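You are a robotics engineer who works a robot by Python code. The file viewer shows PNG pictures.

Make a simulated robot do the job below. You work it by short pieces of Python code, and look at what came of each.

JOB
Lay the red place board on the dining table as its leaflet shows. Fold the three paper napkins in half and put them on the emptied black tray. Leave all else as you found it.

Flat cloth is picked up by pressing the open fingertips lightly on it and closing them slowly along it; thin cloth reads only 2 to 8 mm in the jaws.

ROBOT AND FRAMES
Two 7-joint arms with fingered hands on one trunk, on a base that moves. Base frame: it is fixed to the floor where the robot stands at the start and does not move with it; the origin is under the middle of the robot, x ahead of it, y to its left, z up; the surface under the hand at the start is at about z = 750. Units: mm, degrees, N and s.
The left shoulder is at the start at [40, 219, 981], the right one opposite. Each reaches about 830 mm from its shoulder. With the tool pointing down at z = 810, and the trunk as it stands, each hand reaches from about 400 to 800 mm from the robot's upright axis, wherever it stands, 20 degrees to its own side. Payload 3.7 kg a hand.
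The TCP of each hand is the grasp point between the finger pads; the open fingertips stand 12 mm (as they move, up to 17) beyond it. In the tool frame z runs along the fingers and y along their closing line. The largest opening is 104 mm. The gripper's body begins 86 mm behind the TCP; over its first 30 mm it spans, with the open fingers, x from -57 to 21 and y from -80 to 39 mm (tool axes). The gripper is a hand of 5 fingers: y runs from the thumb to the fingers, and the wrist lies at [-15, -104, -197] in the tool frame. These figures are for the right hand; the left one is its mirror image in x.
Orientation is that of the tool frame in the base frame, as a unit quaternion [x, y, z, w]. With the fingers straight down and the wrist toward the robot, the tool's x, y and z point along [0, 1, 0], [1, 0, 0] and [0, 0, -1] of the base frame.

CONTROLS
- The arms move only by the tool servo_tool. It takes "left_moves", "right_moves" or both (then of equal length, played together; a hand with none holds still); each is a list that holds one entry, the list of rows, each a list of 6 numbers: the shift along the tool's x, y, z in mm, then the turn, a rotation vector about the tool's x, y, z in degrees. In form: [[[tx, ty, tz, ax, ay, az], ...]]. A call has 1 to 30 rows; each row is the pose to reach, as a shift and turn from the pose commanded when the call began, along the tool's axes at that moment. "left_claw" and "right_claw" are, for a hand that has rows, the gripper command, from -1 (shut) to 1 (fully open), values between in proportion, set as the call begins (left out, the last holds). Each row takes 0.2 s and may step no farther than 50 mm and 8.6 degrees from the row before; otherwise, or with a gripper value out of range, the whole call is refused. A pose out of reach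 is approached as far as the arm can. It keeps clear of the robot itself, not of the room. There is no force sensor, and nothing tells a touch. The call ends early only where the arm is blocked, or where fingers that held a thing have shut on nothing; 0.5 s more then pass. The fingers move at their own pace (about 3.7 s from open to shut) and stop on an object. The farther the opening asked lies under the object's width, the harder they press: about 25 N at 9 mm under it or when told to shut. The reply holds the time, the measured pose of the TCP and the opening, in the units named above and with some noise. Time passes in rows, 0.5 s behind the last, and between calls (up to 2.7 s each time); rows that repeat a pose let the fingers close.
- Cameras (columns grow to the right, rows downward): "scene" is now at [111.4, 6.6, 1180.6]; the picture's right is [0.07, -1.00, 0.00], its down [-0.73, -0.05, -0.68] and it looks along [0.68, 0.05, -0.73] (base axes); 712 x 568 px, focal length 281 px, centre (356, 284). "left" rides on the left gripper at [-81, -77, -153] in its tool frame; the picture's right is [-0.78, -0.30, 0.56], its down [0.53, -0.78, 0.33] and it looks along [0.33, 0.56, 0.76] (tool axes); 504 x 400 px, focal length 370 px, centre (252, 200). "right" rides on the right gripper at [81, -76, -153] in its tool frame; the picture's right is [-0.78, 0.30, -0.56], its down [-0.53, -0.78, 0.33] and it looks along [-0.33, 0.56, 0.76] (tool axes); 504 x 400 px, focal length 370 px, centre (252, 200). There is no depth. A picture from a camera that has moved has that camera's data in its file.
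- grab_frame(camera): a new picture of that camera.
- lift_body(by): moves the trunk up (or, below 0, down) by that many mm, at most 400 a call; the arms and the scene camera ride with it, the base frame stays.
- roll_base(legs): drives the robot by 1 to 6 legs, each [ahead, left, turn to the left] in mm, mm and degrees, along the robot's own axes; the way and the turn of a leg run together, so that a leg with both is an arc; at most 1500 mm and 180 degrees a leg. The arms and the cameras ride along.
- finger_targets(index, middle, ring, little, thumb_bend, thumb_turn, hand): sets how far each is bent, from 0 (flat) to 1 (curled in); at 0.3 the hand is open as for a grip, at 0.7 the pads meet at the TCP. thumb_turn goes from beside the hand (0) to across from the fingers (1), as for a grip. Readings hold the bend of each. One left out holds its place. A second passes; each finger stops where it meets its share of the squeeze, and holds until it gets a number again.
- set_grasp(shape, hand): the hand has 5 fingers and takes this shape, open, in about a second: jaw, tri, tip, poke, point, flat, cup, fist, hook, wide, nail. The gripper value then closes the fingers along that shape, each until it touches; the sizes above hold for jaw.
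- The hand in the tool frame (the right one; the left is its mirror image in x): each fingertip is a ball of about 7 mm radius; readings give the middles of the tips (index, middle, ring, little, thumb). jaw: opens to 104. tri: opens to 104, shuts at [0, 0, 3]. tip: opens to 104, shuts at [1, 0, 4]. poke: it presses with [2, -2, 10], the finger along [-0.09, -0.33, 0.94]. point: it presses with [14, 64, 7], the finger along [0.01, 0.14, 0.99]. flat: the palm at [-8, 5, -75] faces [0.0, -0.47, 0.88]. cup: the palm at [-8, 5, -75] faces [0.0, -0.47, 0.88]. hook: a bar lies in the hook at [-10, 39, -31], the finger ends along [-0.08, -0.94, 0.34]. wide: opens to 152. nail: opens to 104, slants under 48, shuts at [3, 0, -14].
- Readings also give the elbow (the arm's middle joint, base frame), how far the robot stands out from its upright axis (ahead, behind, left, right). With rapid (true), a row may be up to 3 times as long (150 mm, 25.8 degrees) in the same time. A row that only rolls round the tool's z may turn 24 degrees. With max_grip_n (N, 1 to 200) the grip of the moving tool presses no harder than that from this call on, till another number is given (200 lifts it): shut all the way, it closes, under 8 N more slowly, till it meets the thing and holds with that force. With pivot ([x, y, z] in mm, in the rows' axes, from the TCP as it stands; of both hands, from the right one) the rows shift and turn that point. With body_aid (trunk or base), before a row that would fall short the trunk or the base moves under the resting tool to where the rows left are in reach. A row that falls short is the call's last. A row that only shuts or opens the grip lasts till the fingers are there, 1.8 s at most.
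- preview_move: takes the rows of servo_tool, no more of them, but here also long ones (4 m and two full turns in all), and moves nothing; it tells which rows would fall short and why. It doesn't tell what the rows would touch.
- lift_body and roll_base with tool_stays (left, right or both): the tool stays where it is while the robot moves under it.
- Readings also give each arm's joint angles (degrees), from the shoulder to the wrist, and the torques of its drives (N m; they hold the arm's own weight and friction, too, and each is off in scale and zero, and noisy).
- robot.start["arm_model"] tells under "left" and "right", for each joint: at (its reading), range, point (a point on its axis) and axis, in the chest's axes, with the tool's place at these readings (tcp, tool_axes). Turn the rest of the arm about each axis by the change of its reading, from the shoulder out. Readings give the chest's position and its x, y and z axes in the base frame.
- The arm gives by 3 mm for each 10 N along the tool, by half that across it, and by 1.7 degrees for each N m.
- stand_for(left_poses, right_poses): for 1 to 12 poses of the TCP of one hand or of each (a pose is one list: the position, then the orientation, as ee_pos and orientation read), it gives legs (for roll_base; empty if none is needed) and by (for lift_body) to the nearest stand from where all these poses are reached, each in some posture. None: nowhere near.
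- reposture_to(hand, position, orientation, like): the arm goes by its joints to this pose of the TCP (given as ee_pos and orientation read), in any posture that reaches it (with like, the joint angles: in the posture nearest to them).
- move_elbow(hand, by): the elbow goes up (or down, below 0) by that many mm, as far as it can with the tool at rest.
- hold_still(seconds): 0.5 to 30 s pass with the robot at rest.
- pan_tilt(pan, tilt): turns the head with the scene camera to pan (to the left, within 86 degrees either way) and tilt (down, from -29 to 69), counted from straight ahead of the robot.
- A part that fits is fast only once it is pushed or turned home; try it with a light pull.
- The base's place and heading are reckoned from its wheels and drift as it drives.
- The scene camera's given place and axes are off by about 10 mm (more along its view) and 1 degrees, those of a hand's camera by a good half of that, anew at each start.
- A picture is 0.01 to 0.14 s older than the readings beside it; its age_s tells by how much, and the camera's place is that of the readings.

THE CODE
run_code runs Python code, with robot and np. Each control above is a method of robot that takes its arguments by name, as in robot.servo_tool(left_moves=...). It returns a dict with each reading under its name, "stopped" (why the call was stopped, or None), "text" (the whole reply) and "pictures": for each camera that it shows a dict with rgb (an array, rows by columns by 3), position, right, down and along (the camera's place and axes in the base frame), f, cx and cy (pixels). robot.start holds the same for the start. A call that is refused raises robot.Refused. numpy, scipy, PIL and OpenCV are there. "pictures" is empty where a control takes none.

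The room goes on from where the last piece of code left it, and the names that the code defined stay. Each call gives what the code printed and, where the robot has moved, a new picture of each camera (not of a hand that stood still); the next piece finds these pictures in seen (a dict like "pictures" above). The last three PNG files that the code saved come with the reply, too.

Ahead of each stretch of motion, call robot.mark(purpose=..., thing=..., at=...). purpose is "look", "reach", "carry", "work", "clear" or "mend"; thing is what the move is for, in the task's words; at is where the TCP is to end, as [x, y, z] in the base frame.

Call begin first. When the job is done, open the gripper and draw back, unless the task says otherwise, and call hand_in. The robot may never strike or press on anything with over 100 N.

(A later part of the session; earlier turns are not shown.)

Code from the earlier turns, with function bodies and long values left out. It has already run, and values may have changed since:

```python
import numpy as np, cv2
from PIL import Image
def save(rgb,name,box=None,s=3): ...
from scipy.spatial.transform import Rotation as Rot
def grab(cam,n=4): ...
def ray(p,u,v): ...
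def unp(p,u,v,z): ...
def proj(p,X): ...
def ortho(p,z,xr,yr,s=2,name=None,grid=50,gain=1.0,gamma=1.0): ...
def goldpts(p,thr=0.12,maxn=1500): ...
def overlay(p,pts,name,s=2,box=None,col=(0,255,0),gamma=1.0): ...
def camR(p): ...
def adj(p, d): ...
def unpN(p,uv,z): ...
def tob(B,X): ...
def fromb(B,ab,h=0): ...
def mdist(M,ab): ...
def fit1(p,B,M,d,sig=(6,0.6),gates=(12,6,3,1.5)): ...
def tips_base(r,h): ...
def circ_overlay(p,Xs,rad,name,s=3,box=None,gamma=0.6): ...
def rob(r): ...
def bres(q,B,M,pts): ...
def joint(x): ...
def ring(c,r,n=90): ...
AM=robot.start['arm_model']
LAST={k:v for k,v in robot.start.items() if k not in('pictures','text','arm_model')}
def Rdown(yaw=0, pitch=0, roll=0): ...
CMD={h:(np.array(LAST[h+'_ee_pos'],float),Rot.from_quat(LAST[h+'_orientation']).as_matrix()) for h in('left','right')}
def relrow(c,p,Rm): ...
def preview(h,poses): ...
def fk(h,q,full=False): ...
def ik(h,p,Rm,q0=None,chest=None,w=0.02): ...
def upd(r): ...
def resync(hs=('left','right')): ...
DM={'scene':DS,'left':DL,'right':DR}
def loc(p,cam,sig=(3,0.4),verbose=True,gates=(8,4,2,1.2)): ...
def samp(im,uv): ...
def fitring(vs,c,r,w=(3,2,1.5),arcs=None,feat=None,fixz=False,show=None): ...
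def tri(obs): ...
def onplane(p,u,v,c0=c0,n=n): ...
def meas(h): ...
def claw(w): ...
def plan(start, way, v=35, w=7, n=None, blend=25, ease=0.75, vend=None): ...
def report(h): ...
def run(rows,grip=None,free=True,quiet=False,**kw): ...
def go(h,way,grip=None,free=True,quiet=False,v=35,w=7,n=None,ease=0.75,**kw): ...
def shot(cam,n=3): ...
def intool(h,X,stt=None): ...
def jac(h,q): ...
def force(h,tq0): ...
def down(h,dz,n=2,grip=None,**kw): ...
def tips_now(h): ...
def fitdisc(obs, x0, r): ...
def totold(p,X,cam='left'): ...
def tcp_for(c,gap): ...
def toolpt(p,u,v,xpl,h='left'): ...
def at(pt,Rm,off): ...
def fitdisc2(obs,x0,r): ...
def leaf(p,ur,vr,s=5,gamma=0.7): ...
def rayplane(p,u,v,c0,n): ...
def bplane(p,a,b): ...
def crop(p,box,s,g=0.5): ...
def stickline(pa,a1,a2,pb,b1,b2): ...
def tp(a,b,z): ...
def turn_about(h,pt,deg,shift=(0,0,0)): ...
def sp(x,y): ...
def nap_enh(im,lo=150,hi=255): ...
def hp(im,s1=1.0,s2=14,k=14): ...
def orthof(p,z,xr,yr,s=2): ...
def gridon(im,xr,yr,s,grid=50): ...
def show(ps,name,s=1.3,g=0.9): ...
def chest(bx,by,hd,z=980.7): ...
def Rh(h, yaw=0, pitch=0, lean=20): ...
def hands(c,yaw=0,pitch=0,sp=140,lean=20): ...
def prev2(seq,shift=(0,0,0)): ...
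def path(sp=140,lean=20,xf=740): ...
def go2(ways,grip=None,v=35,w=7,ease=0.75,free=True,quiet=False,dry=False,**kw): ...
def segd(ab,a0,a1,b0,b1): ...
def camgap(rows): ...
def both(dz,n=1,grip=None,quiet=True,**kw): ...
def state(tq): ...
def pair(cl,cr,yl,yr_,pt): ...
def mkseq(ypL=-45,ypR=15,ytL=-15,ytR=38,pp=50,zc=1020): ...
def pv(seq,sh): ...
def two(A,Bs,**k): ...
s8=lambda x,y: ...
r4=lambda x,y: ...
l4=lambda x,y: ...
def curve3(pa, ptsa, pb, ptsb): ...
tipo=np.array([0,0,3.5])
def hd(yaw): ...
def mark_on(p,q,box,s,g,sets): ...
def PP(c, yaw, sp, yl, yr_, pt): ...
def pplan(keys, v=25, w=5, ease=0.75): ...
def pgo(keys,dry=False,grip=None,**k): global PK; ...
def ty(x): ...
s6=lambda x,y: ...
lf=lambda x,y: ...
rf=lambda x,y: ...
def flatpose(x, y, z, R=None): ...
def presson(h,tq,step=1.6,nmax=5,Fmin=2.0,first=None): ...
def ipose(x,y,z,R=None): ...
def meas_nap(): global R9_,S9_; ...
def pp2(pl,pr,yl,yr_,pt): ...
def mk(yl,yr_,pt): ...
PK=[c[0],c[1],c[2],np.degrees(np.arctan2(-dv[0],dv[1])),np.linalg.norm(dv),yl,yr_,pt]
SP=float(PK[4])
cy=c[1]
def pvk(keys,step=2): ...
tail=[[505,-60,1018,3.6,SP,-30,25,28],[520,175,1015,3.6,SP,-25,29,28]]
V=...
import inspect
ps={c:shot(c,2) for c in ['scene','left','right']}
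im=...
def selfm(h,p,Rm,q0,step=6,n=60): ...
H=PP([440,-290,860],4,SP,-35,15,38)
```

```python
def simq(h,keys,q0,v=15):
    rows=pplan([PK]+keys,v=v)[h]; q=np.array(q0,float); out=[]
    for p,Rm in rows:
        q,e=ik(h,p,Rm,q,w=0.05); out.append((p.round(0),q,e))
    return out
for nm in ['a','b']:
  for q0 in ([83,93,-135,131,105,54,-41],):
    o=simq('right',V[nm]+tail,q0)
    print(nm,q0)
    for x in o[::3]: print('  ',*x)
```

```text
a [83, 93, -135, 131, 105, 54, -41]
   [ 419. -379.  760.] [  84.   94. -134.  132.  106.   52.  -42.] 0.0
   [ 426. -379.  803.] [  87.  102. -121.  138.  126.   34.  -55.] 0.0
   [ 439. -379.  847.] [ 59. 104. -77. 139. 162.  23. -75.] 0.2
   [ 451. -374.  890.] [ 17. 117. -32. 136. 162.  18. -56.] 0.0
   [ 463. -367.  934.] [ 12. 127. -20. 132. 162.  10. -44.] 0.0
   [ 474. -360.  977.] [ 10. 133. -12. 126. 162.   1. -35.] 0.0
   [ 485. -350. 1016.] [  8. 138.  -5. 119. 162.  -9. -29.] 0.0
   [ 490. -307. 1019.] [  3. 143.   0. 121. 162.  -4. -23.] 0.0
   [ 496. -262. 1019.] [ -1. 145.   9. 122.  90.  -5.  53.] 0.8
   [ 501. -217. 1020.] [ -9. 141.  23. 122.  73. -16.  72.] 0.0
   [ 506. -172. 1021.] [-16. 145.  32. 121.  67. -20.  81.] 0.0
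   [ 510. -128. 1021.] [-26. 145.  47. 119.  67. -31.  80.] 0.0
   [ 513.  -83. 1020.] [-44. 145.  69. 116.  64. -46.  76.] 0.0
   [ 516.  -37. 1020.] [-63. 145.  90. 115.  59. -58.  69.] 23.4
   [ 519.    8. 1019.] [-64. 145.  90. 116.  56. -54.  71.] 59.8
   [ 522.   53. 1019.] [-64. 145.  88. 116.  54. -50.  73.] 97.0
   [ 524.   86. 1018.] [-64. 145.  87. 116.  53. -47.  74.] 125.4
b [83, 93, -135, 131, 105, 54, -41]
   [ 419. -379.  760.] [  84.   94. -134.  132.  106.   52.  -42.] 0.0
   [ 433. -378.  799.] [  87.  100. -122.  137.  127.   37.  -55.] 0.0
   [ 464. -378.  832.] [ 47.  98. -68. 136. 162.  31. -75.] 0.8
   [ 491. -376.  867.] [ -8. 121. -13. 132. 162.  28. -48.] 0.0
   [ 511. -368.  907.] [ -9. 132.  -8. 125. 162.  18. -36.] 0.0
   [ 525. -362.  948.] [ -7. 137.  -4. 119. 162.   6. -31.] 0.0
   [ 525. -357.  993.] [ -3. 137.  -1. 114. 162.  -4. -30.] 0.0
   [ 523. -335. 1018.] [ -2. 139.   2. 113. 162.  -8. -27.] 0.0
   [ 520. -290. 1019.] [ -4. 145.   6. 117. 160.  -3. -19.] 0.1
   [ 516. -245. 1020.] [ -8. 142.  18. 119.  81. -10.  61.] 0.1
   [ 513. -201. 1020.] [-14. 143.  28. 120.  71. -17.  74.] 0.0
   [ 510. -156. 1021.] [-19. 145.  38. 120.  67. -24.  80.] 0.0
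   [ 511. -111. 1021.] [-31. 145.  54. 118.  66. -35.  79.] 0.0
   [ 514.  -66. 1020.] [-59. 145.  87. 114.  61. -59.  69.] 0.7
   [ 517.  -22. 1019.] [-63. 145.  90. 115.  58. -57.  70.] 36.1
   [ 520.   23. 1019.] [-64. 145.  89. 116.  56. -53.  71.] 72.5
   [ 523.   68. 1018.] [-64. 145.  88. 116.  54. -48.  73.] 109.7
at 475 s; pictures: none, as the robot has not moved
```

```python
for nm in ['a','b','c']:
    o=simq('right',V[nm],LAST['right_joint angles']); print(nm,o[-1]); print(pvk(V[nm]))
    H=PP(V[nm][-1][:3],*V[nm][-1][3:8])
    for q,e in selfm('right',*H['right'],o[-1][1],step=20): print('   ',q,e)
```

```text
a (array([ 485., -354., 1018.]), array([  8., 137.,  -5., 119., 159., -10., -27.]), 0.0)
(11, ['every row is in reach'])
    [  8. 137.  -5. 119. 159. -10. -27.] [  40. -501. 1212.]
    [  8. 134.  -4. 119. 145. -11. -13.] [  40. -510. 1202.]
    [  9. 131.  -2. 119. 130. -14.  -1.] [  41. -523. 1189.]
    [  9. 126.   2. 119. 116. -18.  11.] [  45. -540. 1167.]
    [  7. 118.   8. 119. 105. -26.  19.] [  53. -561. 1133.]
    [  3. 110.  18. 119.  97. -35.  22.] [  67. -579. 1094.]
    [ -7. 104.  31. 119.  93. -42.  23.] [  80. -587. 1065.]
    [-19. 101.  46. 119.  91. -46.  23.] [  90. -591. 1046.]
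    [-31.  99.  60. 119.  89. -49.  23.] [  97. -592. 1033.]
    [-45.  98.  75. 119.  88. -52.  23.] [ 102. -593. 1023.]
    [-58.  98.  90. 119.  87. -54.  23.] [ 107. -593. 1014.]
b (array([ 525., -354., 1018.]), array([ -2., 137.,   1., 111., 162., -10., -29.]), 0.0)
(12, ['every row is in reach'])
    [ -2. 137.   1. 111. 162. -10. -29.] [  80. -499. 1212.]
    [ -2. 134.   3. 111. 147. -11. -16.] [  80. -508. 1203.]
    [ -2. 131.   6. 111. 133. -13.  -3.] [  81. -520. 1190.]
    [ -3. 126.  10. 111. 119. -17.   8.] [  83. -535. 1171.]
    [ -6. 120.  18. 111. 107. -24.  16.] [  90. -554. 1142.]
    [-13. 113.  29. 111.  99. -32.  20.] [  99. -569. 1108.]
    [-22. 108.  43. 111.  94. -38.  21.] [ 110. -578. 1080.]
    [-34. 106.  57. 111.  91. -43.  21.] [ 119. -583. 1059.]
    [-47. 104.  72. 111.  89. -47.  21.] [ 127. -585. 1042.]
    [-60. 104.  87. 111.  87. -50.  21.] [ 134. -585. 1027.]
c (array([ 545., -319., 1018.]), array([ -9., 136.,   9., 109., 162.,  -8., -30.]), 0.0)
(12, ['every row is in reach'])
    [ -9. 136.   9. 109. 162.  -8. -30.] [ 108. -500. 1205.]
    [ -9. 134.  11. 110. 147.  -9. -17.] [ 109. -508. 1198.]
    [-10. 131.  14. 110. 133. -11.  -4.] [ 110. -517. 1188.]
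    [-12. 128.  18. 110. 118. -14.   8.] [ 113. -530. 1171.]
    [-16. 122.  26. 110. 107. -20.  16.] [ 118. -546. 1146.]
    [-23. 116.  37. 110.  98. -27.  20.] [ 127. -560. 1115.]
    [-33. 112.  51. 110.  93. -33.  21.] [ 137. -570. 1086.]
    [-45. 110.  66. 110.  90. -39.  21.] [ 146. -574. 1063.]
    [-57. 108.  81. 110.  87. -43.  21.] [ 155. -576. 1043.]
at 475 s; pictures: scene
```

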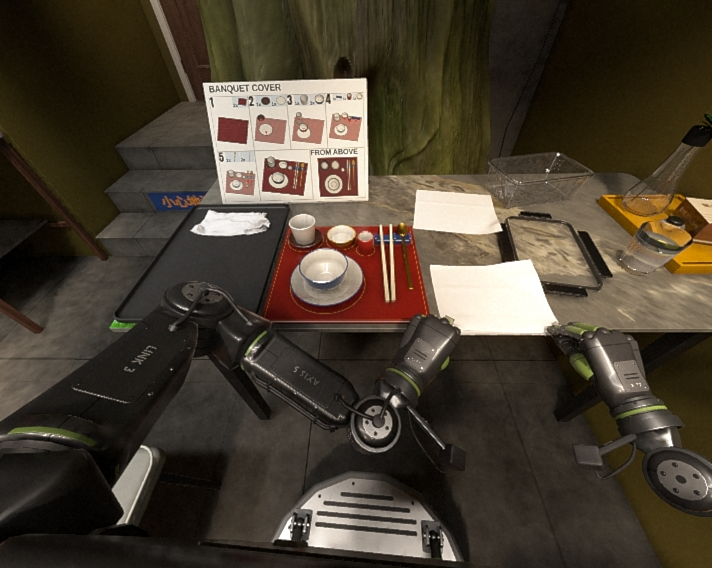

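```python
import time
def jac(h,q):
    m=AM[h]; T=np.eye(4); ax=[];pts=[]
    for i in range(7):
        a=np.array(m['axis'][i],float);a/=np.linalg.norm(a); pt=np.array(m['point'][i],float); pts.append(T[:3,:3]@pt+T[:3,3]); ax.append(T[:3,:3]@a)
        th=np.radians(q[i]-m['at'][i]); K=np.array([[0,-a[2],a[1]],[a[2],0,-a[0]],[-a[1],a[0],0]]); Ri=np.eye(3)+np.sin(th)*K+(1-np.cos(th))*K@K
        Ti=np.eye(4);Ti[:3,:3]=Ri;Ti[:3,3]=pt-Ri@pt; T=T@Ti
    p=T[:3,:3]@np.array(m['tcp'])+T[:3,3]; Rm=T[:3,:3]@np.array(m['tool_axes']).T
    ax=np.array(ax);pts=np.array(pts)
    return p,Rm,np.vstack([np.cross(ax,p-pts).T,300*ax.T]),pts
def track(h,rows,q0,sh=(0,0,0)):
    C=np.array(LAST['chest axes']).T; c=np.array(LAST['chest position'])+sh; q=np.array(q0,float); out=[]
    for p,Rm in rows:
        pc=C.T@(p-c); Rc=C.T@Rm
        for _ in range(12):
            a,b,J,pts=jac(h,q); E=Rc@b.T; e=np.r_[pc-a,150*np.array([E[2,1]-E[1,2],E[0,2]-E[2,0],E[1,0]-E[0,1]])]
            if np.linalg.norm(e)<0.2: break
            d=np.degrees(J.T@np.linalg.solve(J@J.T+4*np.eye(6),e)); q=q+d*min(1,6/np.abs(d).max())
        out.append(q.copy())
    return np.array(out)
rg=np.array(AM['right']['range']); rng=np.random.default_rng(0)
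def rndpath():
    x1=rng.uniform(418,445); x2=x1+rng.uniform(10,90); x3=np.clip(x2+rng.uniform(0,60),0,560)
    y1=rng.uniform(5,25); y2=rng.uniform(10,40); y3=rng.uniform(20,35); p1=rng.uniform(35,55); p2=rng.uniform(20,45); p3=rng.uniform(20,35)
    return [[x1,cy,785,4,SP,-35,y1,p1],[x2,cy+rng.uniform(0,15),860,4,SP,-35,y2,p2],[x3,cy+rng.uniform(10,60),1015,4,SP,-34,y3,p3]]
res={0:[],1:[]}; t0=time.time()
starts=[LAST['right_joint angles'],[83,93,-135,131,105,54,-41]]
while time.time()-t0<50:
    k=rndpath(); rows=pplan([PK]+k+tail,v=18)['right']
    for i,q0 in enumerate(starts):
        Q=track('right',rows,q0); m=np.minimum(Q-rg[:,0],rg[:,1]-Q).min(); res[i].append((m,np.abs(np.diff(Q,axis=0)).max(),k,Q))
for i in res:
    res[i].sort(key=lambda a:-a[0]); print('start',i,len(res[i]),sum(a[0]>2 for a in res[i]))
    for a in res[i][:5]: print(round(a[0],1),round(a[1],1),np.round(a[2],0)[:,[0,1,2,6,7]].tolist(),a[3][-1].round(0))
```

```text
start 0 900 47
13.5 18.2 [[430.0, -290.0, 785.0, 22.0, 53.0], [496.0, -277.0, 860.0, 33.0, 23.0], [512.0, -258.0, 1015.0, 32.0, 31.0]] [ 90.   1. -59.  94.  37. -84.  52.]
13.5 10.9 [[430.0, -290.0, 785.0, 24.0, 51.0], [516.0, -276.0, 860.0, 29.0, 41.0], [560.0, -260.0, 1015.0, 24.0, 30.0]] [ 89.   0. -59.  94.  36. -84.  51.]
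13.3 16.8 [[441.0, -290.0, 785.0, 17.0, 53.0], [470.0, -278.0, 860.0, 32.0, 30.0], [484.0, -274.0, 1015.0, 24.0, 25.0]] [ 89.   0. -58.  94.  36. -85.  51.]
13.1 18.1 [[440.0, -290.0, 785.0, 13.0, 54.0], [495.0, -281.0, 860.0, 35.0, 29.0], [512.0, -238.0, 1015.0, 29.0, 28.0]] [ 90.   1. -59.  94.  37. -84.  52.]
12.5 21.8 [[441.0, -290.0, 785.0, 18.0, 44.0], [499.0, -284.0, 860.0, 39.0, 26.0], [525.0, -274.0, 1015.0, 25.0, 28.0]] [ 95.   3. -64.  94.  41. -80.  56.]
start 1 900 50
13.5 34.6 [[430.0, -290.0, 785.0, 24.0, 51.0], [516.0, -276.0, 860.0, 29.0, 41.0], [560.0, -260.0, 1015.0, 24.0, 30.0]] [102.   6. -73.  94.  47. -74.  63.]
13.4 16.7 [[428.0, -290.0, 785.0, 24.0, 53.0], [504.0, -281.0, 860.0, 30.0, 38.0], [532.0, -254.0, 1015.0, 23.0, 23.0]] [116.   8. -89.  94.  56. -62.  73.]
13.3 21.5 [[441.0, -290.0, 785.0, 21.0, 47.0], [506.0, -278.0, 860.0, 33.0, 39.0], [560.0, -254.0, 1015.0, 22.0, 32.0]] [ 132.    6. -108.   94.   65.  -47.   83.]
13.3 10.6 [[420.0, -290.0, 785.0, 23.0, 53.0], [455.0, -280.0, 860.0, 29.0, 37.0], [478.0, -253.0, 1015.0, 26.0, 30.0]] [113.   8. -85.  94.  54. -65.  70.]
13.3 11.8 [[438.0, -290.0, 785.0, 24.0, 55.0], [449.0, -285.0, 860.0, 29.0, 27.0], [482.0, -259.0, 1015.0, 24.0, 24.0]] [114.   8. -87.  94.  55. -65.  71.]
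at 475 s; pictures: none, as the robot has not moved
```

```python
for a in sorted([a for a in res[0] if a[0]>8],key=lambda a:a[1])[:10]:
    print(round(a[0],1),round(a[1],1),np.round(a[2],0)[:,[0,1,2,6,7]].tolist(),pvk(a[2]+tail,step=1) if len(pplan([PK]+a[2]+tail,v=30)['left'])<=30 else pvk(a[2]+tail))
```

```text
10.5 9.2 [[420.0, -290.0, 785.0, 22.0, 35.0], [463.0, -279.0, 860.0, 32.0, 31.0], [518.0, -263.0, 1015.0, 31.0, 33.0]] (29, ['every row is in reach'])
11.5 9.9 [[442.0, -290.0, 785.0, 19.0, 37.0], [517.0, -289.0, 860.0, 38.0, 33.0], [554.0, -276.0, 1015.0, 30.0, 32.0]] (30, ['every row is in reach'])
13.5 10.9 [[430.0, -290.0, 785.0, 24.0, 51.0], [516.0, -276.0, 860.0, 29.0, 41.0], [560.0, -260.0, 1015.0, 24.0, 30.0]] (28, ['every row is in reach'])
11.2 11.1 [[432.0, -290.0, 785.0, 21.0, 35.0], [467.0, -286.0, 860.0, 36.0, 27.0], [508.0, -271.0, 1015.0, 21.0, 25.0]] (29, ['every row is in reach'])
9.3 12.1 [[430.0, -290.0, 785.0, 14.0, 42.0], [482.0, -286.0, 860.0, 33.0, 32.0], [490.0, -273.0, 1015.0, 31.0, 32.0]] (28, ['every row is in reach'])
11.9 13.3 [[443.0, -290.0, 785.0, 15.0, 46.0], [473.0, -289.0, 860.0, 30.0, 35.0], [515.0, -265.0, 1015.0, 29.0, 22.0]] (27, ['every row is in reach'])
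12.1 13.9 [[425.0, -290.0, 785.0, 16.0, 51.0], [496.0, -280.0, 860.0, 29.0, 44.0], [524.0, -232.0, 1015.0, 21.0, 22.0]] (25, ['every row is in reach'])
11.5 14.1 [[440.0, -290.0, 785.0, 19.0, 37.0], [460.0, -288.0, 860.0, 29.0, 36.0], [478.0, -238.0, 1015.0, 29.0, 26.0]] (27, ['every row is in reach'])
12.0 14.7 [[443.0, -290.0, 785.0, 17.0, 42.0], [475.0, -289.0, 860.0, 37.0, 27.0], [480.0, -255.0, 1015.0, 25.0, 25.0]] (28, ['every row is in reach'])
11.9 15.6 [[429.0, -290.0, 785.0, 22.0, 38.0], [495.0, -276.0, 860.0, 38.0, 27.0], [522.0, -233.0, 1015.0, 33.0, 34.0]] (28, ['every row is in reach'])
at 475 s; pictures: scene
```

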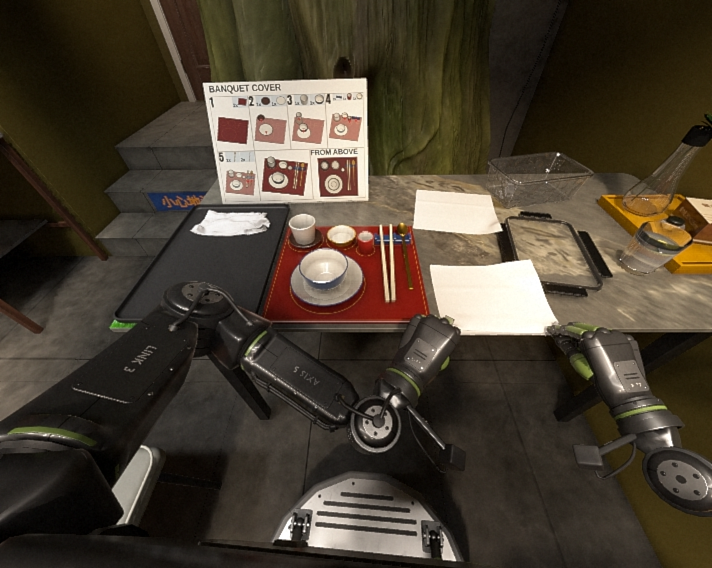

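```python
kk=[[422,cy,785,4,SP,-35,21,40],[463,cy+4,860,4,SP,-35,30,32],[505,cy+27,1015,4,SP,-34,28,28]]
rows=pplan([PK]+kk+tail,v=18)['right']; Q=track('right',rows,LAST['right_joint angles']); print(np.minimum(Q-rg[:,0],rg[:,1]-Q).min(),np.abs(np.diff(Q,axis=0)).max()); print(Q[::4].round(0))
t=pvk(kk+tail,1) if len(pplan([PK]+kk+tail,v=30)['left'])<=30 else pvk(kk+tail); print(t)
print(camgap(pplan([PK]+kk+tail)))
if t[1]==['every row is in reach']:
    robot.mark(purpose='carry',thing='second paper napkin',at=[463,-286,860])
    r=pgo([kk[0]+[12],kk[1]+[20]])
    print(LAST['right_joint angles'],LAST['left_fingertips'],LAST['right_fingertips'])
```

```text
11.296897312652362 16.293119494775798
[[  6.  95. -59. 131. 107.  55. -38.]
 [ 13. 109. -46. 131. 111.  22. -23.]
 [ 37.  99. -42. 123. 105. -14. -11.]
 [ 42.  88. -25. 119.  93. -38.   4.]
 [ 62.  70. -24. 112.  86. -65.   9.]
 [ 71.  61. -30. 116.  75. -72.  21.]
 [ 77.  50. -37. 120.  64. -79.  33.]
 [ 82.  38. -44. 120.  55. -85.  43.]
 [ 85.  26. -50. 115.  48. -87.  48.]
 [ 88.  15. -55. 108.  43. -87.  51.]
 [ 90.   5. -59.  98.  38. -84.  52.]]
(28, ['every row is in reach'])
161.48346413505337
left pos [ 455.7 -196.8  862.9] err [ 0.4  0.6 -0.1] [-0.1 -0.   0. ] w 0.0 bend [0.69, 1.0, 1.0, 1.0, 0.7, 1.0]
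   q [89.7, 13.7, -90.9, 119.4, 21.1, -71.5, 83.7] tq [14.79, 1.13, 5.82, -0.77, -1.07, -0.18, 0.13]
right pos [ 468.  -375.6  862.7] err [ 0.5 -0.6 -0.3] [ 0.2 -0.1 -0. ] w 0.0 bend [0.7, 1.0, 1.0, 1.0, 0.7, 1.0]
   q [37.3, 100.3, -44.0, 123.4, 109.2, -11.6, -16.7] tq [4.83, 8.94, 6.2, -1.19, -0.12, 1.11, -0.05]
[37.3, 100.3, -44.0, 123.4, 109.2, -11.6, -16.7] [[-1.0, 3.9, 4.3], [8.8, -2.8, -57.7], [25.4, -3.7, -66.2], [37.0, -6.2, -70.6], [3.6, -4.5, 4.2]] [[3.2, 5.1, 4.8], [-9.0, -2.3, -58.8], [-24.7, -5.0, -65.3], [-36.6, -5.1, -69.9], [-6.1, 0.2, 2.7]]
at 478 s; pictures: scene, right, left
```

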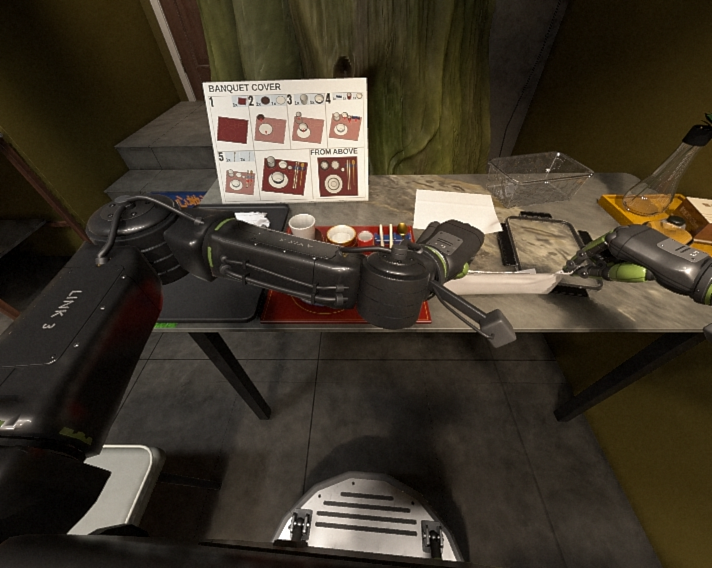

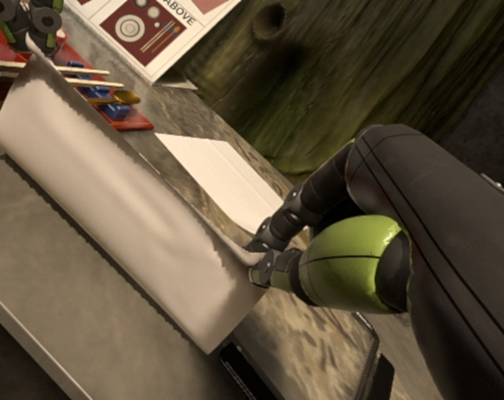

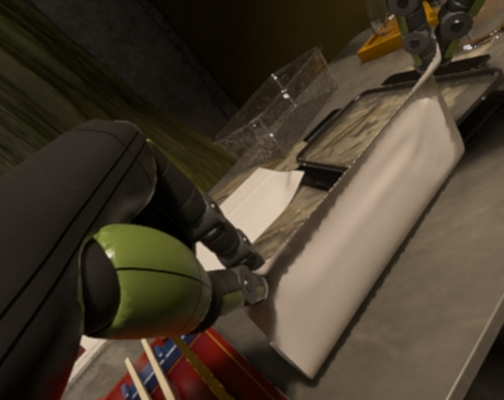

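```python
print(pvk([kk[2]]+tail,1))
robot.mark(purpose='carry',thing='second paper napkin',at=[505,-263,1015])
r=pgo([kk[2]+[25]])
print(LAST['left_fingertips'],LAST['right_fingertips'])
print(pvk(tail,1))
```

```text
(22, ['every row is in reach'])
left pos [ 498.3 -174.3 1017.4] err [ 0.8  0.3 -0.7] [-0.3  0.2 -0. ] w 0.0 bend [0.7, 1.0, 1.0, 1.0, 0.7, 1.0]
   q [108.0, 16.5, -78.4, 105.0, 54.7, -66.9, 65.2] tq [15.03, 2.02, 6.11, -2.25, -1.05, 0.27, 0.2]
right pos [ 510.6 -351.2 1017.7] err [ 0.9  0.6 -0.4] [ 0.1 -0.3  0.2] w 0.0 bend [0.7, 1.0, 1.0, 1.0, 0.7, 1.0]
   q [64.1, 67.8, -23.0, 110.5, 85.2, -68.7, 8.8] tq [8.79, 4.32, 5.48, -0.22, -0.39, 1.04, -0.09]
[[-1.4, 2.6, 3.8], [8.8, -2.8, -57.7], [25.4, -3.7, -66.2], [37.0, -6.2, -70.6], [3.6, -4.5, 4.2]] [[3.2, 5.1, 4.8], [-9.0, -2.3, -58.8], [-24.7, -5.0, -65.3], [-36.6, -5.1, -69.9], [-6.1, 0.2, 2.7]]
(16, ['every row is in reach'])
at 481 s; pictures: scene, right, left
```

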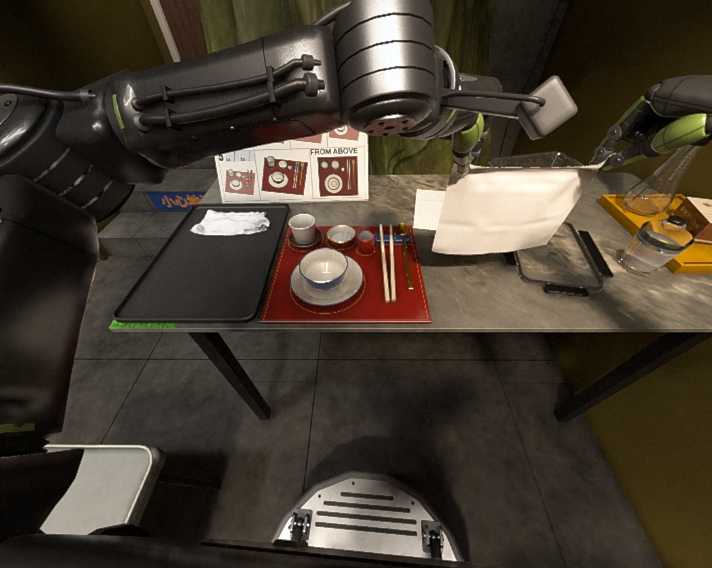

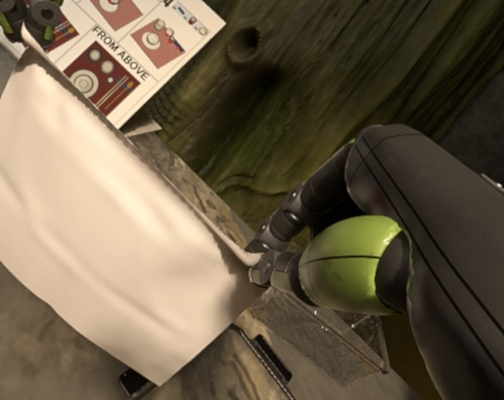

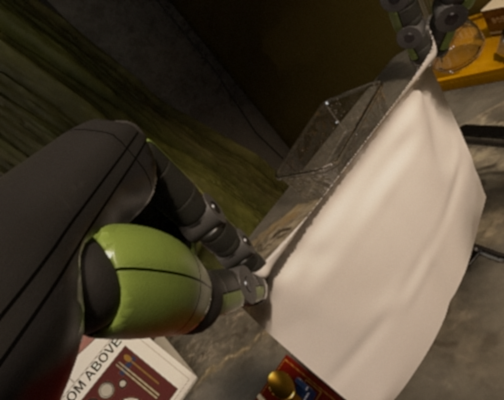

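```python
ps={c:adj(shot(c,2),DM[c]) for c in ['scene','left','right']}
```

```text
at 481 s; pictures: none, as the robot has not moved
```

```python
print(tri([(ps['scene'],546,244),(ps['right'],160,386),(ps['left'],487,197)]))
im=np.hstack([crop(ps['scene'],(400,130,640,280),3,1.0),cv2.resize(crop(ps['left'],(0,0,504,400),1,0.8),(567,450)),cv2.resize(crop(ps['right'],(0,0,504,400),1,0.8),(567,450))]); Image.fromarray(im).save('a.png')
for z in (820,830,840,850): print(z,unp(ps['scene'],433,252,z).round(0),unp(ps['scene'],490,254,z).round(0),unp(ps['scene'],546,244,z).round(0), proj(ps['left'],unp(ps['scene'],490,254,z)).round(0),proj(ps['right'],unp(ps['scene'],490,254,z)).round(0))
```

```text
(array([ 550.07559246, -371.85443244,  848.67303378]), [array([0.4, 1.5]), array([-3.8,  1.1]), array([-5.3, -3.6])])
820 [ 552. -171.  820.] [ 553. -281.  820.] [ 592. -399.  820.] [437. 289.] [ 71. 317.]
830 [ 540. -168.  830.] [ 541. -274.  830.] [ 579. -390.  830.] [441. 293.] [ 60. 312.]
840 [ 528. -165.  840.] [ 529. -268.  840.] [ 566. -381.  840.] [445. 298.] [ 47. 307.]
850 [ 516. -162.  850.] [ 517. -262.  850.] [ 553. -371.  850.] [449. 303.] [ 34. 301.]
at 481 s; pictures: a.png
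```

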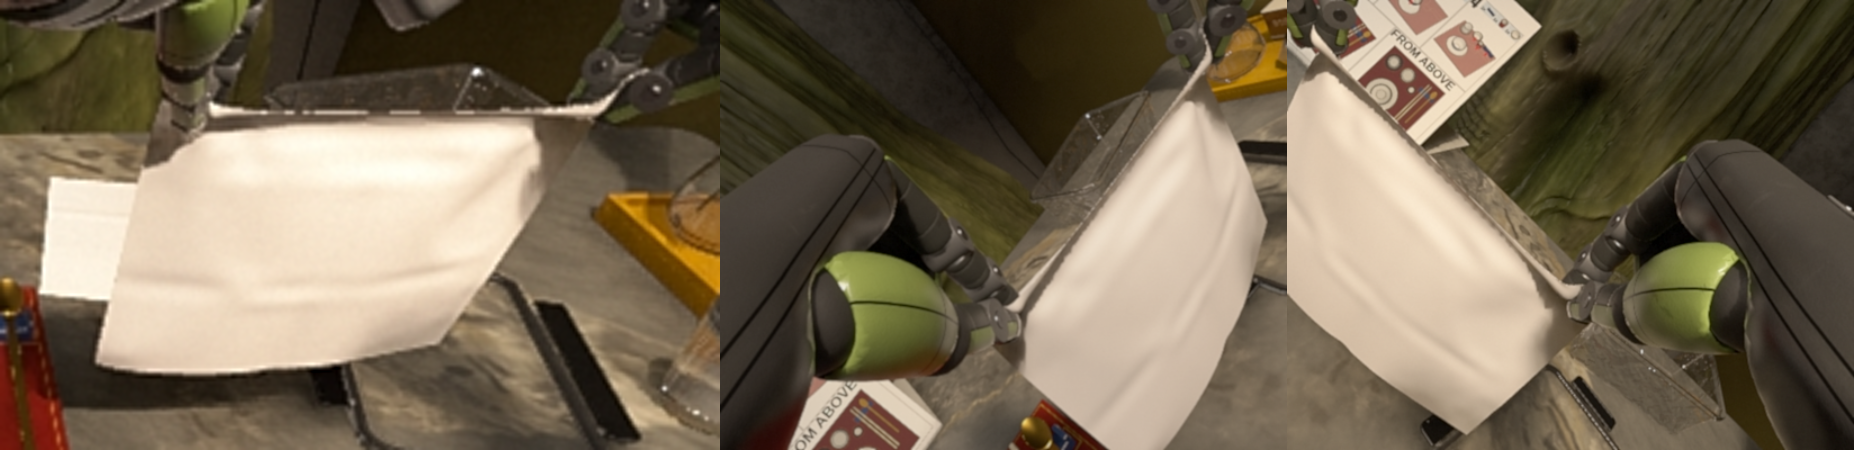

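```python
def laykeys(b,yl=-23,yr=33):
    return [[b+10,ty(b+10),935,3.6,SP,yl,yr-3,28],[b+70,ty(b+70),890,3.6,SP,yl,yr-3,28],[b+120,ty(b+120),845,3.6,SP,yl,yr-3,28],[b+95,ty(b+95),825,3.6,SP,yl,yr,28],[b+65,ty(b+65),808,3.6,SP,yl,yr,28],[b+35,ty(b+35),786,3.6,SP,yl,yr,28],[b+18,ty(b+18),771,3.6,SP,yl,yr,28]]
for sh in ([90,130,0],[60,130,0],[30,130,0],[0,130,0]):
  for h in ['left','right']:
    Q=track(h,pplan([PK]+tail,v=18)[h],LAST[h+'_joint angles'])
    k0=list(tail[-1]); k0[0]+=sh[0]; k0[1]+=sh[1]
    Q=track(h,pplan([k0]+laykeys(535),v=18)[h],Q[-1],sh=np.array(sh)); m=np.minimum(Q-rg[:,0],rg[:,1]-Q)
    print(sh,h,m.min(0).round(0),Q[-1].round(0))
```

```text
[90, 130, 0] left [ 69.  51.  51.  18.  68.  62. 131.] [ 78.  95. -96. 125.  42. -12.  41.]
[90, 130, 0] right [ 80.  24.  67.  32. 127.  26. 107.] [ 62.  10. -80. 112.   8. -73.  65.]
[60, 130, 0] left [ 69.  56.  57.  23.  68.  63. 135.] [ 73.  90. -90. 120.  47. -13.  37.]
[60, 130, 0] right [ 80.  24.  69.  37. 127.  30. 110.] [ 62.  10. -78. 107.  10. -68.  62.]
[30, 130, 0] left [ 69.  61.  60.  29.  68.  63. 141.] [ 72.  85. -87. 115.  54. -14.  31.]
[30, 130, 0] right [ 80.  24.  72.  42. 127.  31. 113.] [ 62.  10. -75. 101.  12. -64.  59.]
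[0, 130, 0] left [ 69.  66.  61.  34.  68.  63. 149.] [ 72.  80. -85. 109.  61. -15.  23.]
[0, 130, 0] right [ 80.  24.  74.  48. 127.  32. 117.] [ 63.   9. -73.  95.  14. -59.  55.]
at 481 s; pictures: none, as the robot has not moved
```

```python
robot.mark(purpose='carry',thing='second paper napkin',at=[580,305,1015])
r=pgo([tail[0]+[30],tail[1]+[30]])
print(LAST['left_fingertips'][0],LAST['left_fingertips'][4],LAST['right_fingertips'][0],LAST['right_fingertips'][4])
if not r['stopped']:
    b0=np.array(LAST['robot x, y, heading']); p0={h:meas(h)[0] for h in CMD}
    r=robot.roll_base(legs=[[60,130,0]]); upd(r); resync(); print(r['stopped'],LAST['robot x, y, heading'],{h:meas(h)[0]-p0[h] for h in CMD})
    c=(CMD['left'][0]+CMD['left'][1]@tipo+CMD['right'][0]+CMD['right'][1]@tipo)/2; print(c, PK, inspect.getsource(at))
```

```text
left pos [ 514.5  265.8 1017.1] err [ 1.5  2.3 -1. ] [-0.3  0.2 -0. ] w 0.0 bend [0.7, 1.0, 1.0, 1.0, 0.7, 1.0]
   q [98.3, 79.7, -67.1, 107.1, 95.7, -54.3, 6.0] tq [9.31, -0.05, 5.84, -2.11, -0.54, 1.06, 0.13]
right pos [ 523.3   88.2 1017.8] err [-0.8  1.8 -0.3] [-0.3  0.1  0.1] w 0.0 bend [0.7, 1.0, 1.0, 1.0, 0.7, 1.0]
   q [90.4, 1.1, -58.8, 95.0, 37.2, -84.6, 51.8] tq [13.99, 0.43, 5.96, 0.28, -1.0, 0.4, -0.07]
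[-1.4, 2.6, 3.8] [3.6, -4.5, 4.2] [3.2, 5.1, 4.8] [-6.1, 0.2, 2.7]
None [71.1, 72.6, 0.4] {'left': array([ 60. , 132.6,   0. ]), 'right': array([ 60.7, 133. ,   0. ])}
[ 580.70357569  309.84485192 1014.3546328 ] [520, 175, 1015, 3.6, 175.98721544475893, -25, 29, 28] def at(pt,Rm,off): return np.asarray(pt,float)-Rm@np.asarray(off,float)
at 487 s; pictures: scene, right, left
```

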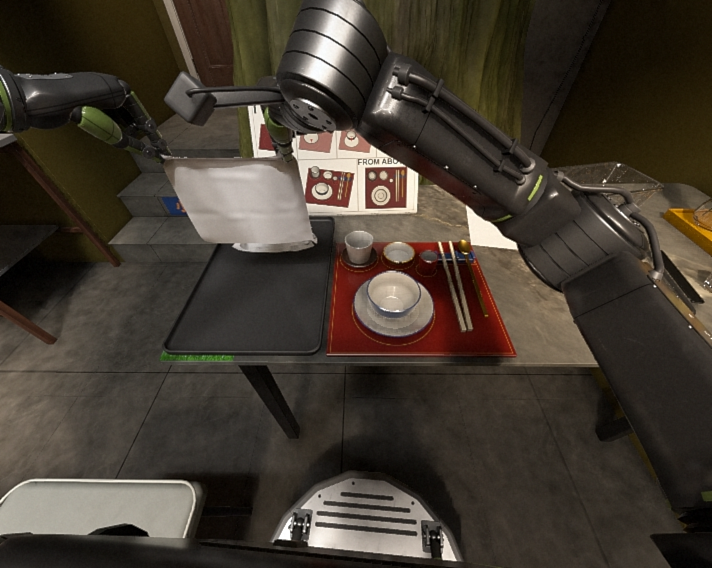

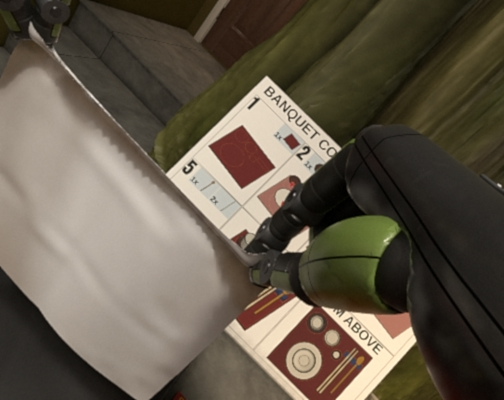

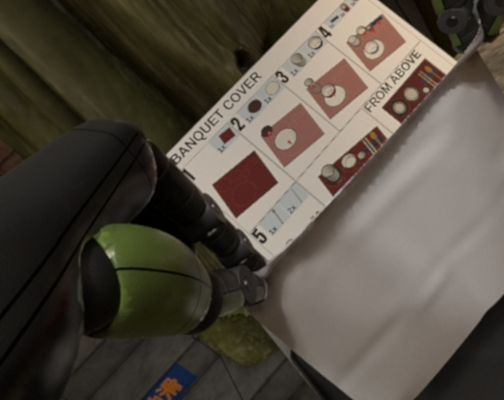

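```python
PK=[580.7,309.8,1014.4,3.8,SP,-25,29,28]
p=shot('scene',3); pl=loc(p,'scene',sig=(4,0.4),gates=(10,5,2,1.2)); pa=adj(p,DM['scene'])
for X in ([535,300,756],[650,300,756]): print(totold(p,X,'scene')-X)
ps={c:adj(shot(c,2),DM[c]) for c in ['left','right']}; ps['scene']=pa
print(tri([(pa,316,241),(ps['right'],143,402)]))
for z in (830,840,850): print(z,[unp(pa,u,v,z).round(0) for u,v in [(204,242),(260,243),(316,241)]])
Image.fromarray(np.hstack([crop(pa,(140,120,360,370),3,0.8),cv2.resize(ortho(pl,756,(380,800),(130,470),2,gamma=0.7),(607,750))])).save('a.png')
```

```text
scene 354 0.32 [ 2.8  -0.06 -1.21 -0.12  0.03  0.1 ]
[ 1.14986682  3.19840609 -0.26028726]
[ 1.14943238  3.38616988 -0.00599145]
(array([618.66339578, 198.51365198, 830.17353674]), [array([ 0.2, -0.1]), array([-0.6,  0. ])])
830 [array([599., 424., 830.]), array([604., 310., 830.]), array([618., 199., 830.])]
840 [array([587., 415., 840.]), array([592., 303., 840.]), array([606., 195., 840.])]
850 [array([576., 405., 850.]), array([580., 297., 850.]), array([594., 192., 850.])]
at 491 s; pictures: a.png
```

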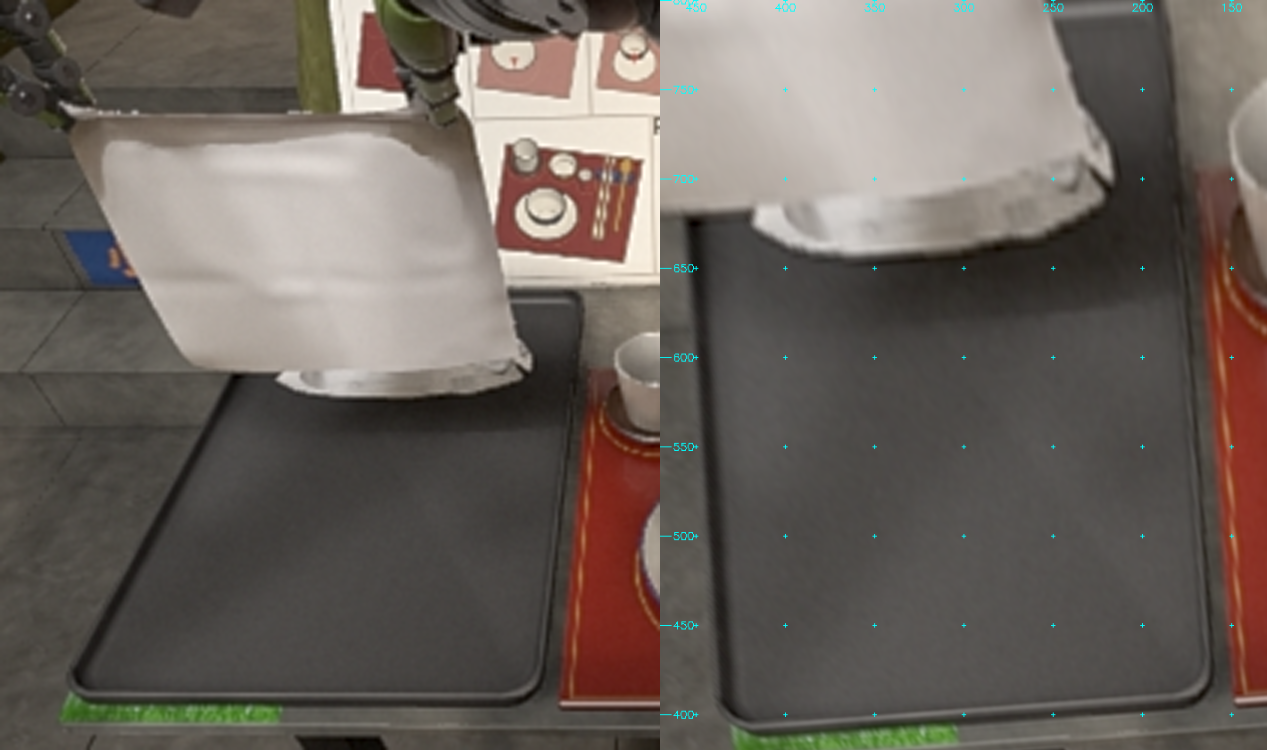

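```python
def kx(x,z,yl=-24,yr=30,pt=28,v=22,dy=3): return [x,ty(x)+dy,z,3.6,SP,yl,yr,pt,v]
k1=[kx(526,955,v=28),kx(545,928,v=18),kx(597,892),kx(648,846)]
pgo(k1,dry=True)
robot.mark(purpose='work',thing='fold second paper napkin on the black tray',at=[648,310,846])
r=pgo(k1)
print(LAST['left_fingertips'][0],LAST['left_fingertips'][4],LAST['right_fingertips'][0],LAST['right_fingertips'][4])
p=shot('scene',3); pa=adj(p,DM['scene'])
Image.fromarray(np.hstack([crop(pa,(140,120,360,370),3,0.8),cv2.resize(ortho(pa,756,(380,800),(130,470),2,gamma=0.7),(607,750))])).save('a.png')
```

```text
12 ['every row is in reach'] 161.47816578880858
left pos [640.8 397.8 849.5] err [-0.2 -0.5  0.4] [-0.4  0.1 -0.1] w 0.0 bend [0.7, 1.0, 1.0, 1.0, 0.7, 1.0]
   q [82.2, 76.3, -81.5, 102.6, 85.0, -26.3, 3.9] tq [11.96, 3.14, 6.9, -0.76, -0.4, 1.02, 0.13]
right pos [652.2 220.9 848.8] err [ 0.1 -0.2 -0.3] [-0.3  0.1 -0.2] w 0.0 bend [0.7, 1.0, 1.0, 1.0, 0.7, 1.0]
   q [73.5, 5.5, -70.3, 88.7, 23.1, -62.9, 53.0] tq [14.9, -2.06, 6.33, 1.69, -0.91, 0.43, -0.13]
[-1.4, 2.6, 3.8] [3.6, -4.5, 4.2] [3.2, 5.1, 4.8] [-6.1, 0.2, 2.7]
at 494 s; pictures: scene, right, left, a.png
```

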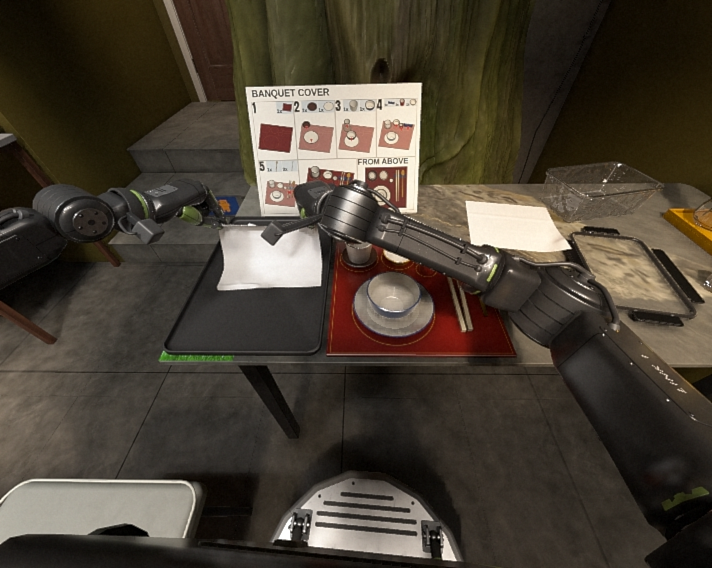

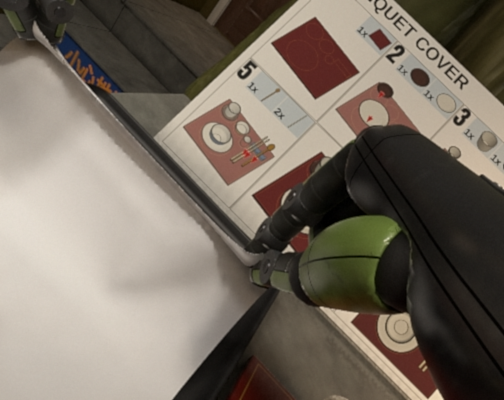

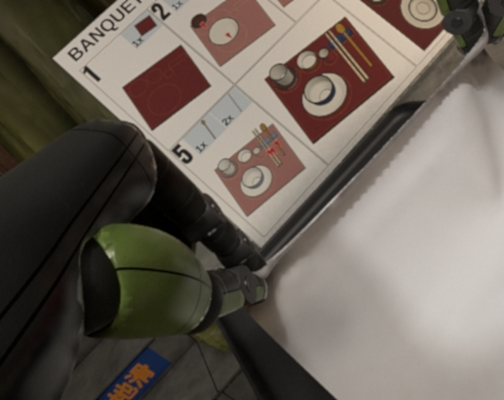

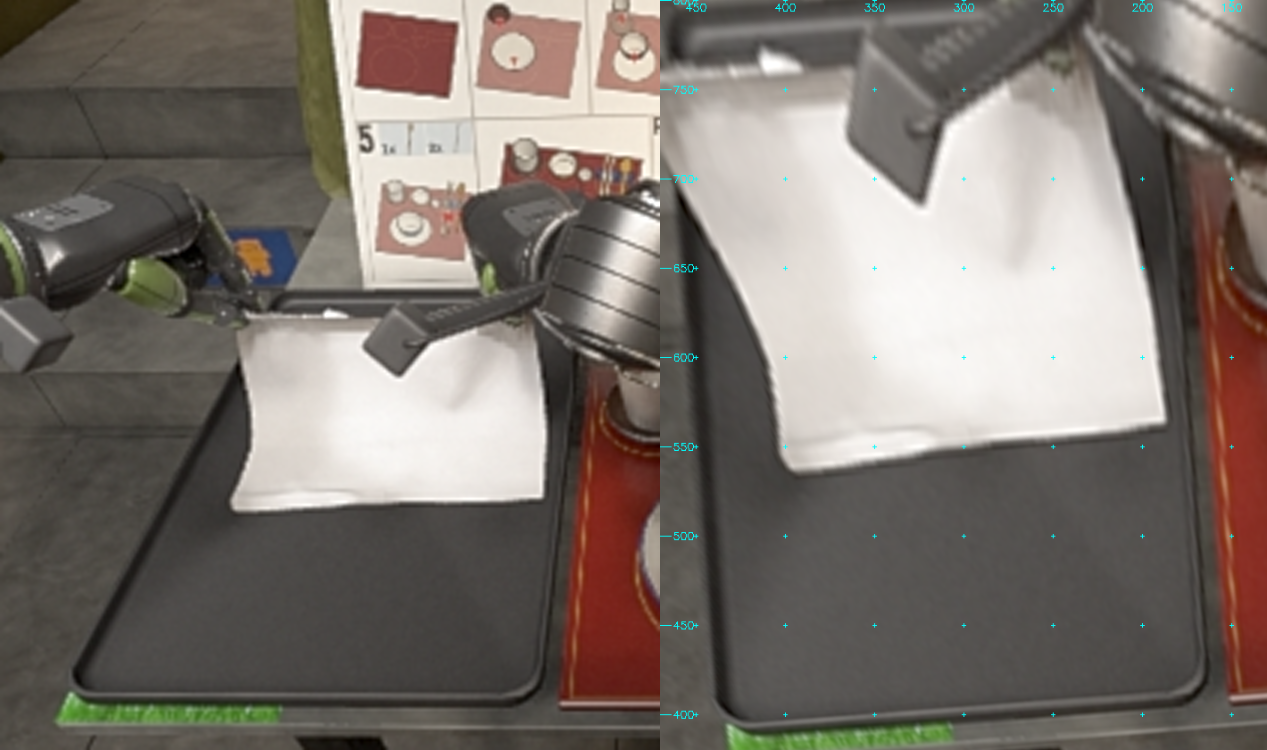

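```python
p=shot('scene',6); pa=adj(p,DM['scene'])
Image.fromarray(crop(pa,(200,210,340,300),10,2.0)).save('a.png')
```

```text
at 494 s; pictures: a.png
```

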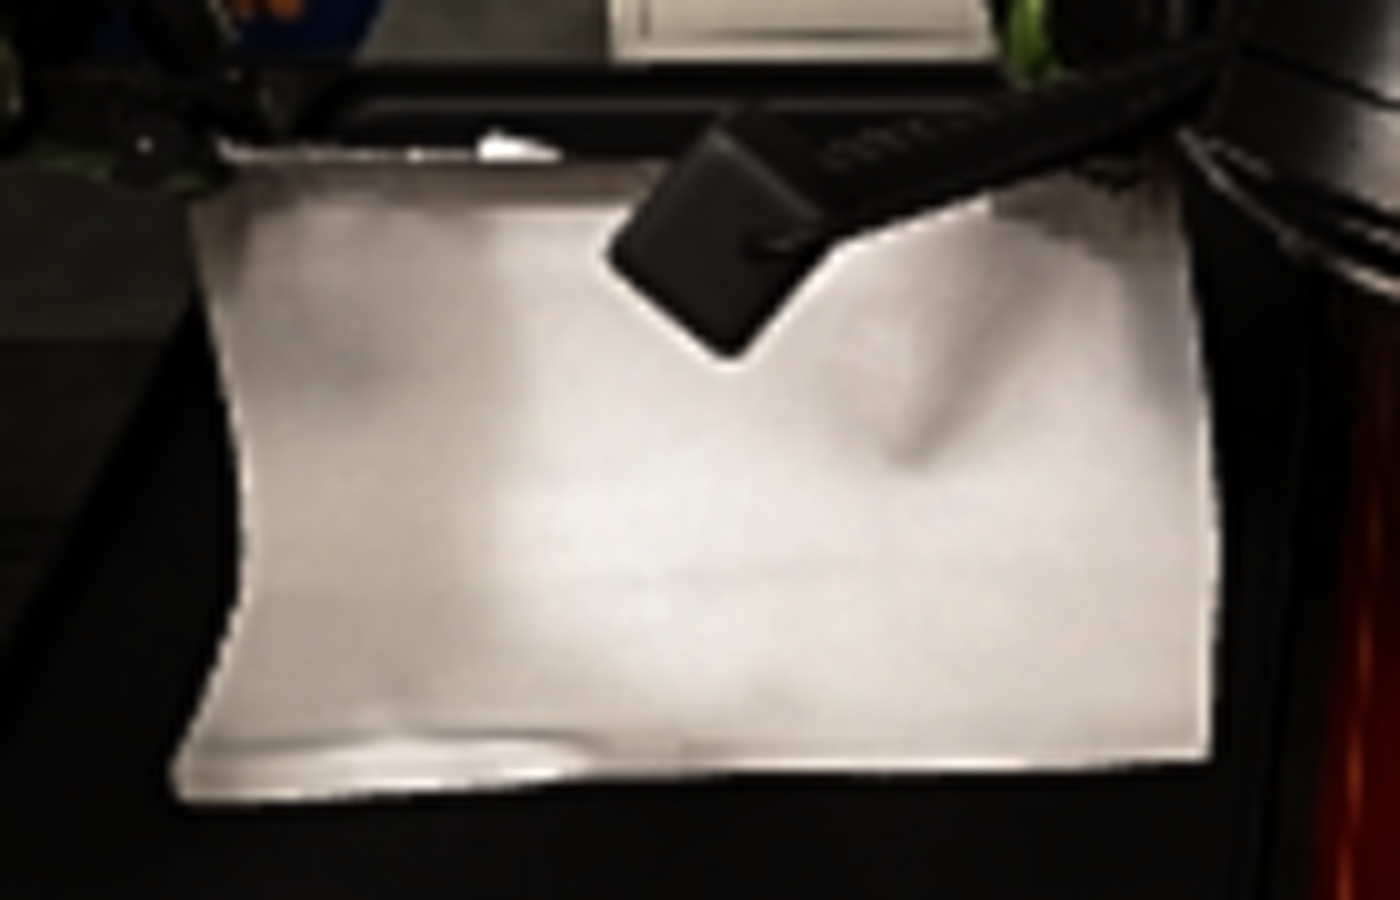

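```python
def kk2(x,y,z,yaw,yl=-22,yr=33,pt=28,v=16): return [x,y,z,yaw,SP,yl,yr,pt,v]
k2=[kk2(632,307,826,4.5),kk2(604,303,808,5.5),kk2(578,299,788,6.5)]
pgo(k2,dry=True)
robot.mark(purpose='work',thing='fold second paper napkin on the black tray',at=[578,299,788])
r=pgo(k2)
print(LAST['left_fingertips'][0],LAST['left_fingertips'][4],LAST['right_fingertips'][0],LAST['right_fingertips'][4])
p=shot('scene',4); pa=adj(p,DM['scene'])
Image.fromarray(np.hstack([crop(pa,(180,200,360,330),5,1.0),cv2.resize(ortho(pa,756,(480,800),(130,470),2,gamma=1.0),(690,650))])).save('a.png')
```

```text
7 ['every row is in reach'] 162.16039124716266
left pos [566.3 386.5 791.1] err [-0.2 -0.5  0. ] [-0.   0.3 -0.2] w 0.0 bend [0.7, 1.0, 1.0, 1.0, 0.7, 1.0]
   q [72.2, 86.9, -84.1, 119.2, 51.9, -18.3, 34.6] tq [9.01, 3.91, 6.63, -0.55, -0.27, 0.63, 0.09]
right pos [586.6 211.  791.1] err [0.  0.3 0. ] [-0.2 -0.1 -0. ] w 0.0 bend [0.7, 1.0, 1.0, 1.0, 0.7, 1.0]
   q [65.1, 11.0, -75.0, 103.2, 14.5, -65.3, 58.8] tq [14.47, -2.3, 6.12, 1.87, -0.82, 0.29, -0.12]
[-1.4, 2.6, 3.8] [3.6, -4.5, 4.2] [3.2, 5.1, 4.8] [-6.1, 0.2, 2.7]
at 496 s; pictures: scene, right, left, a.png
```

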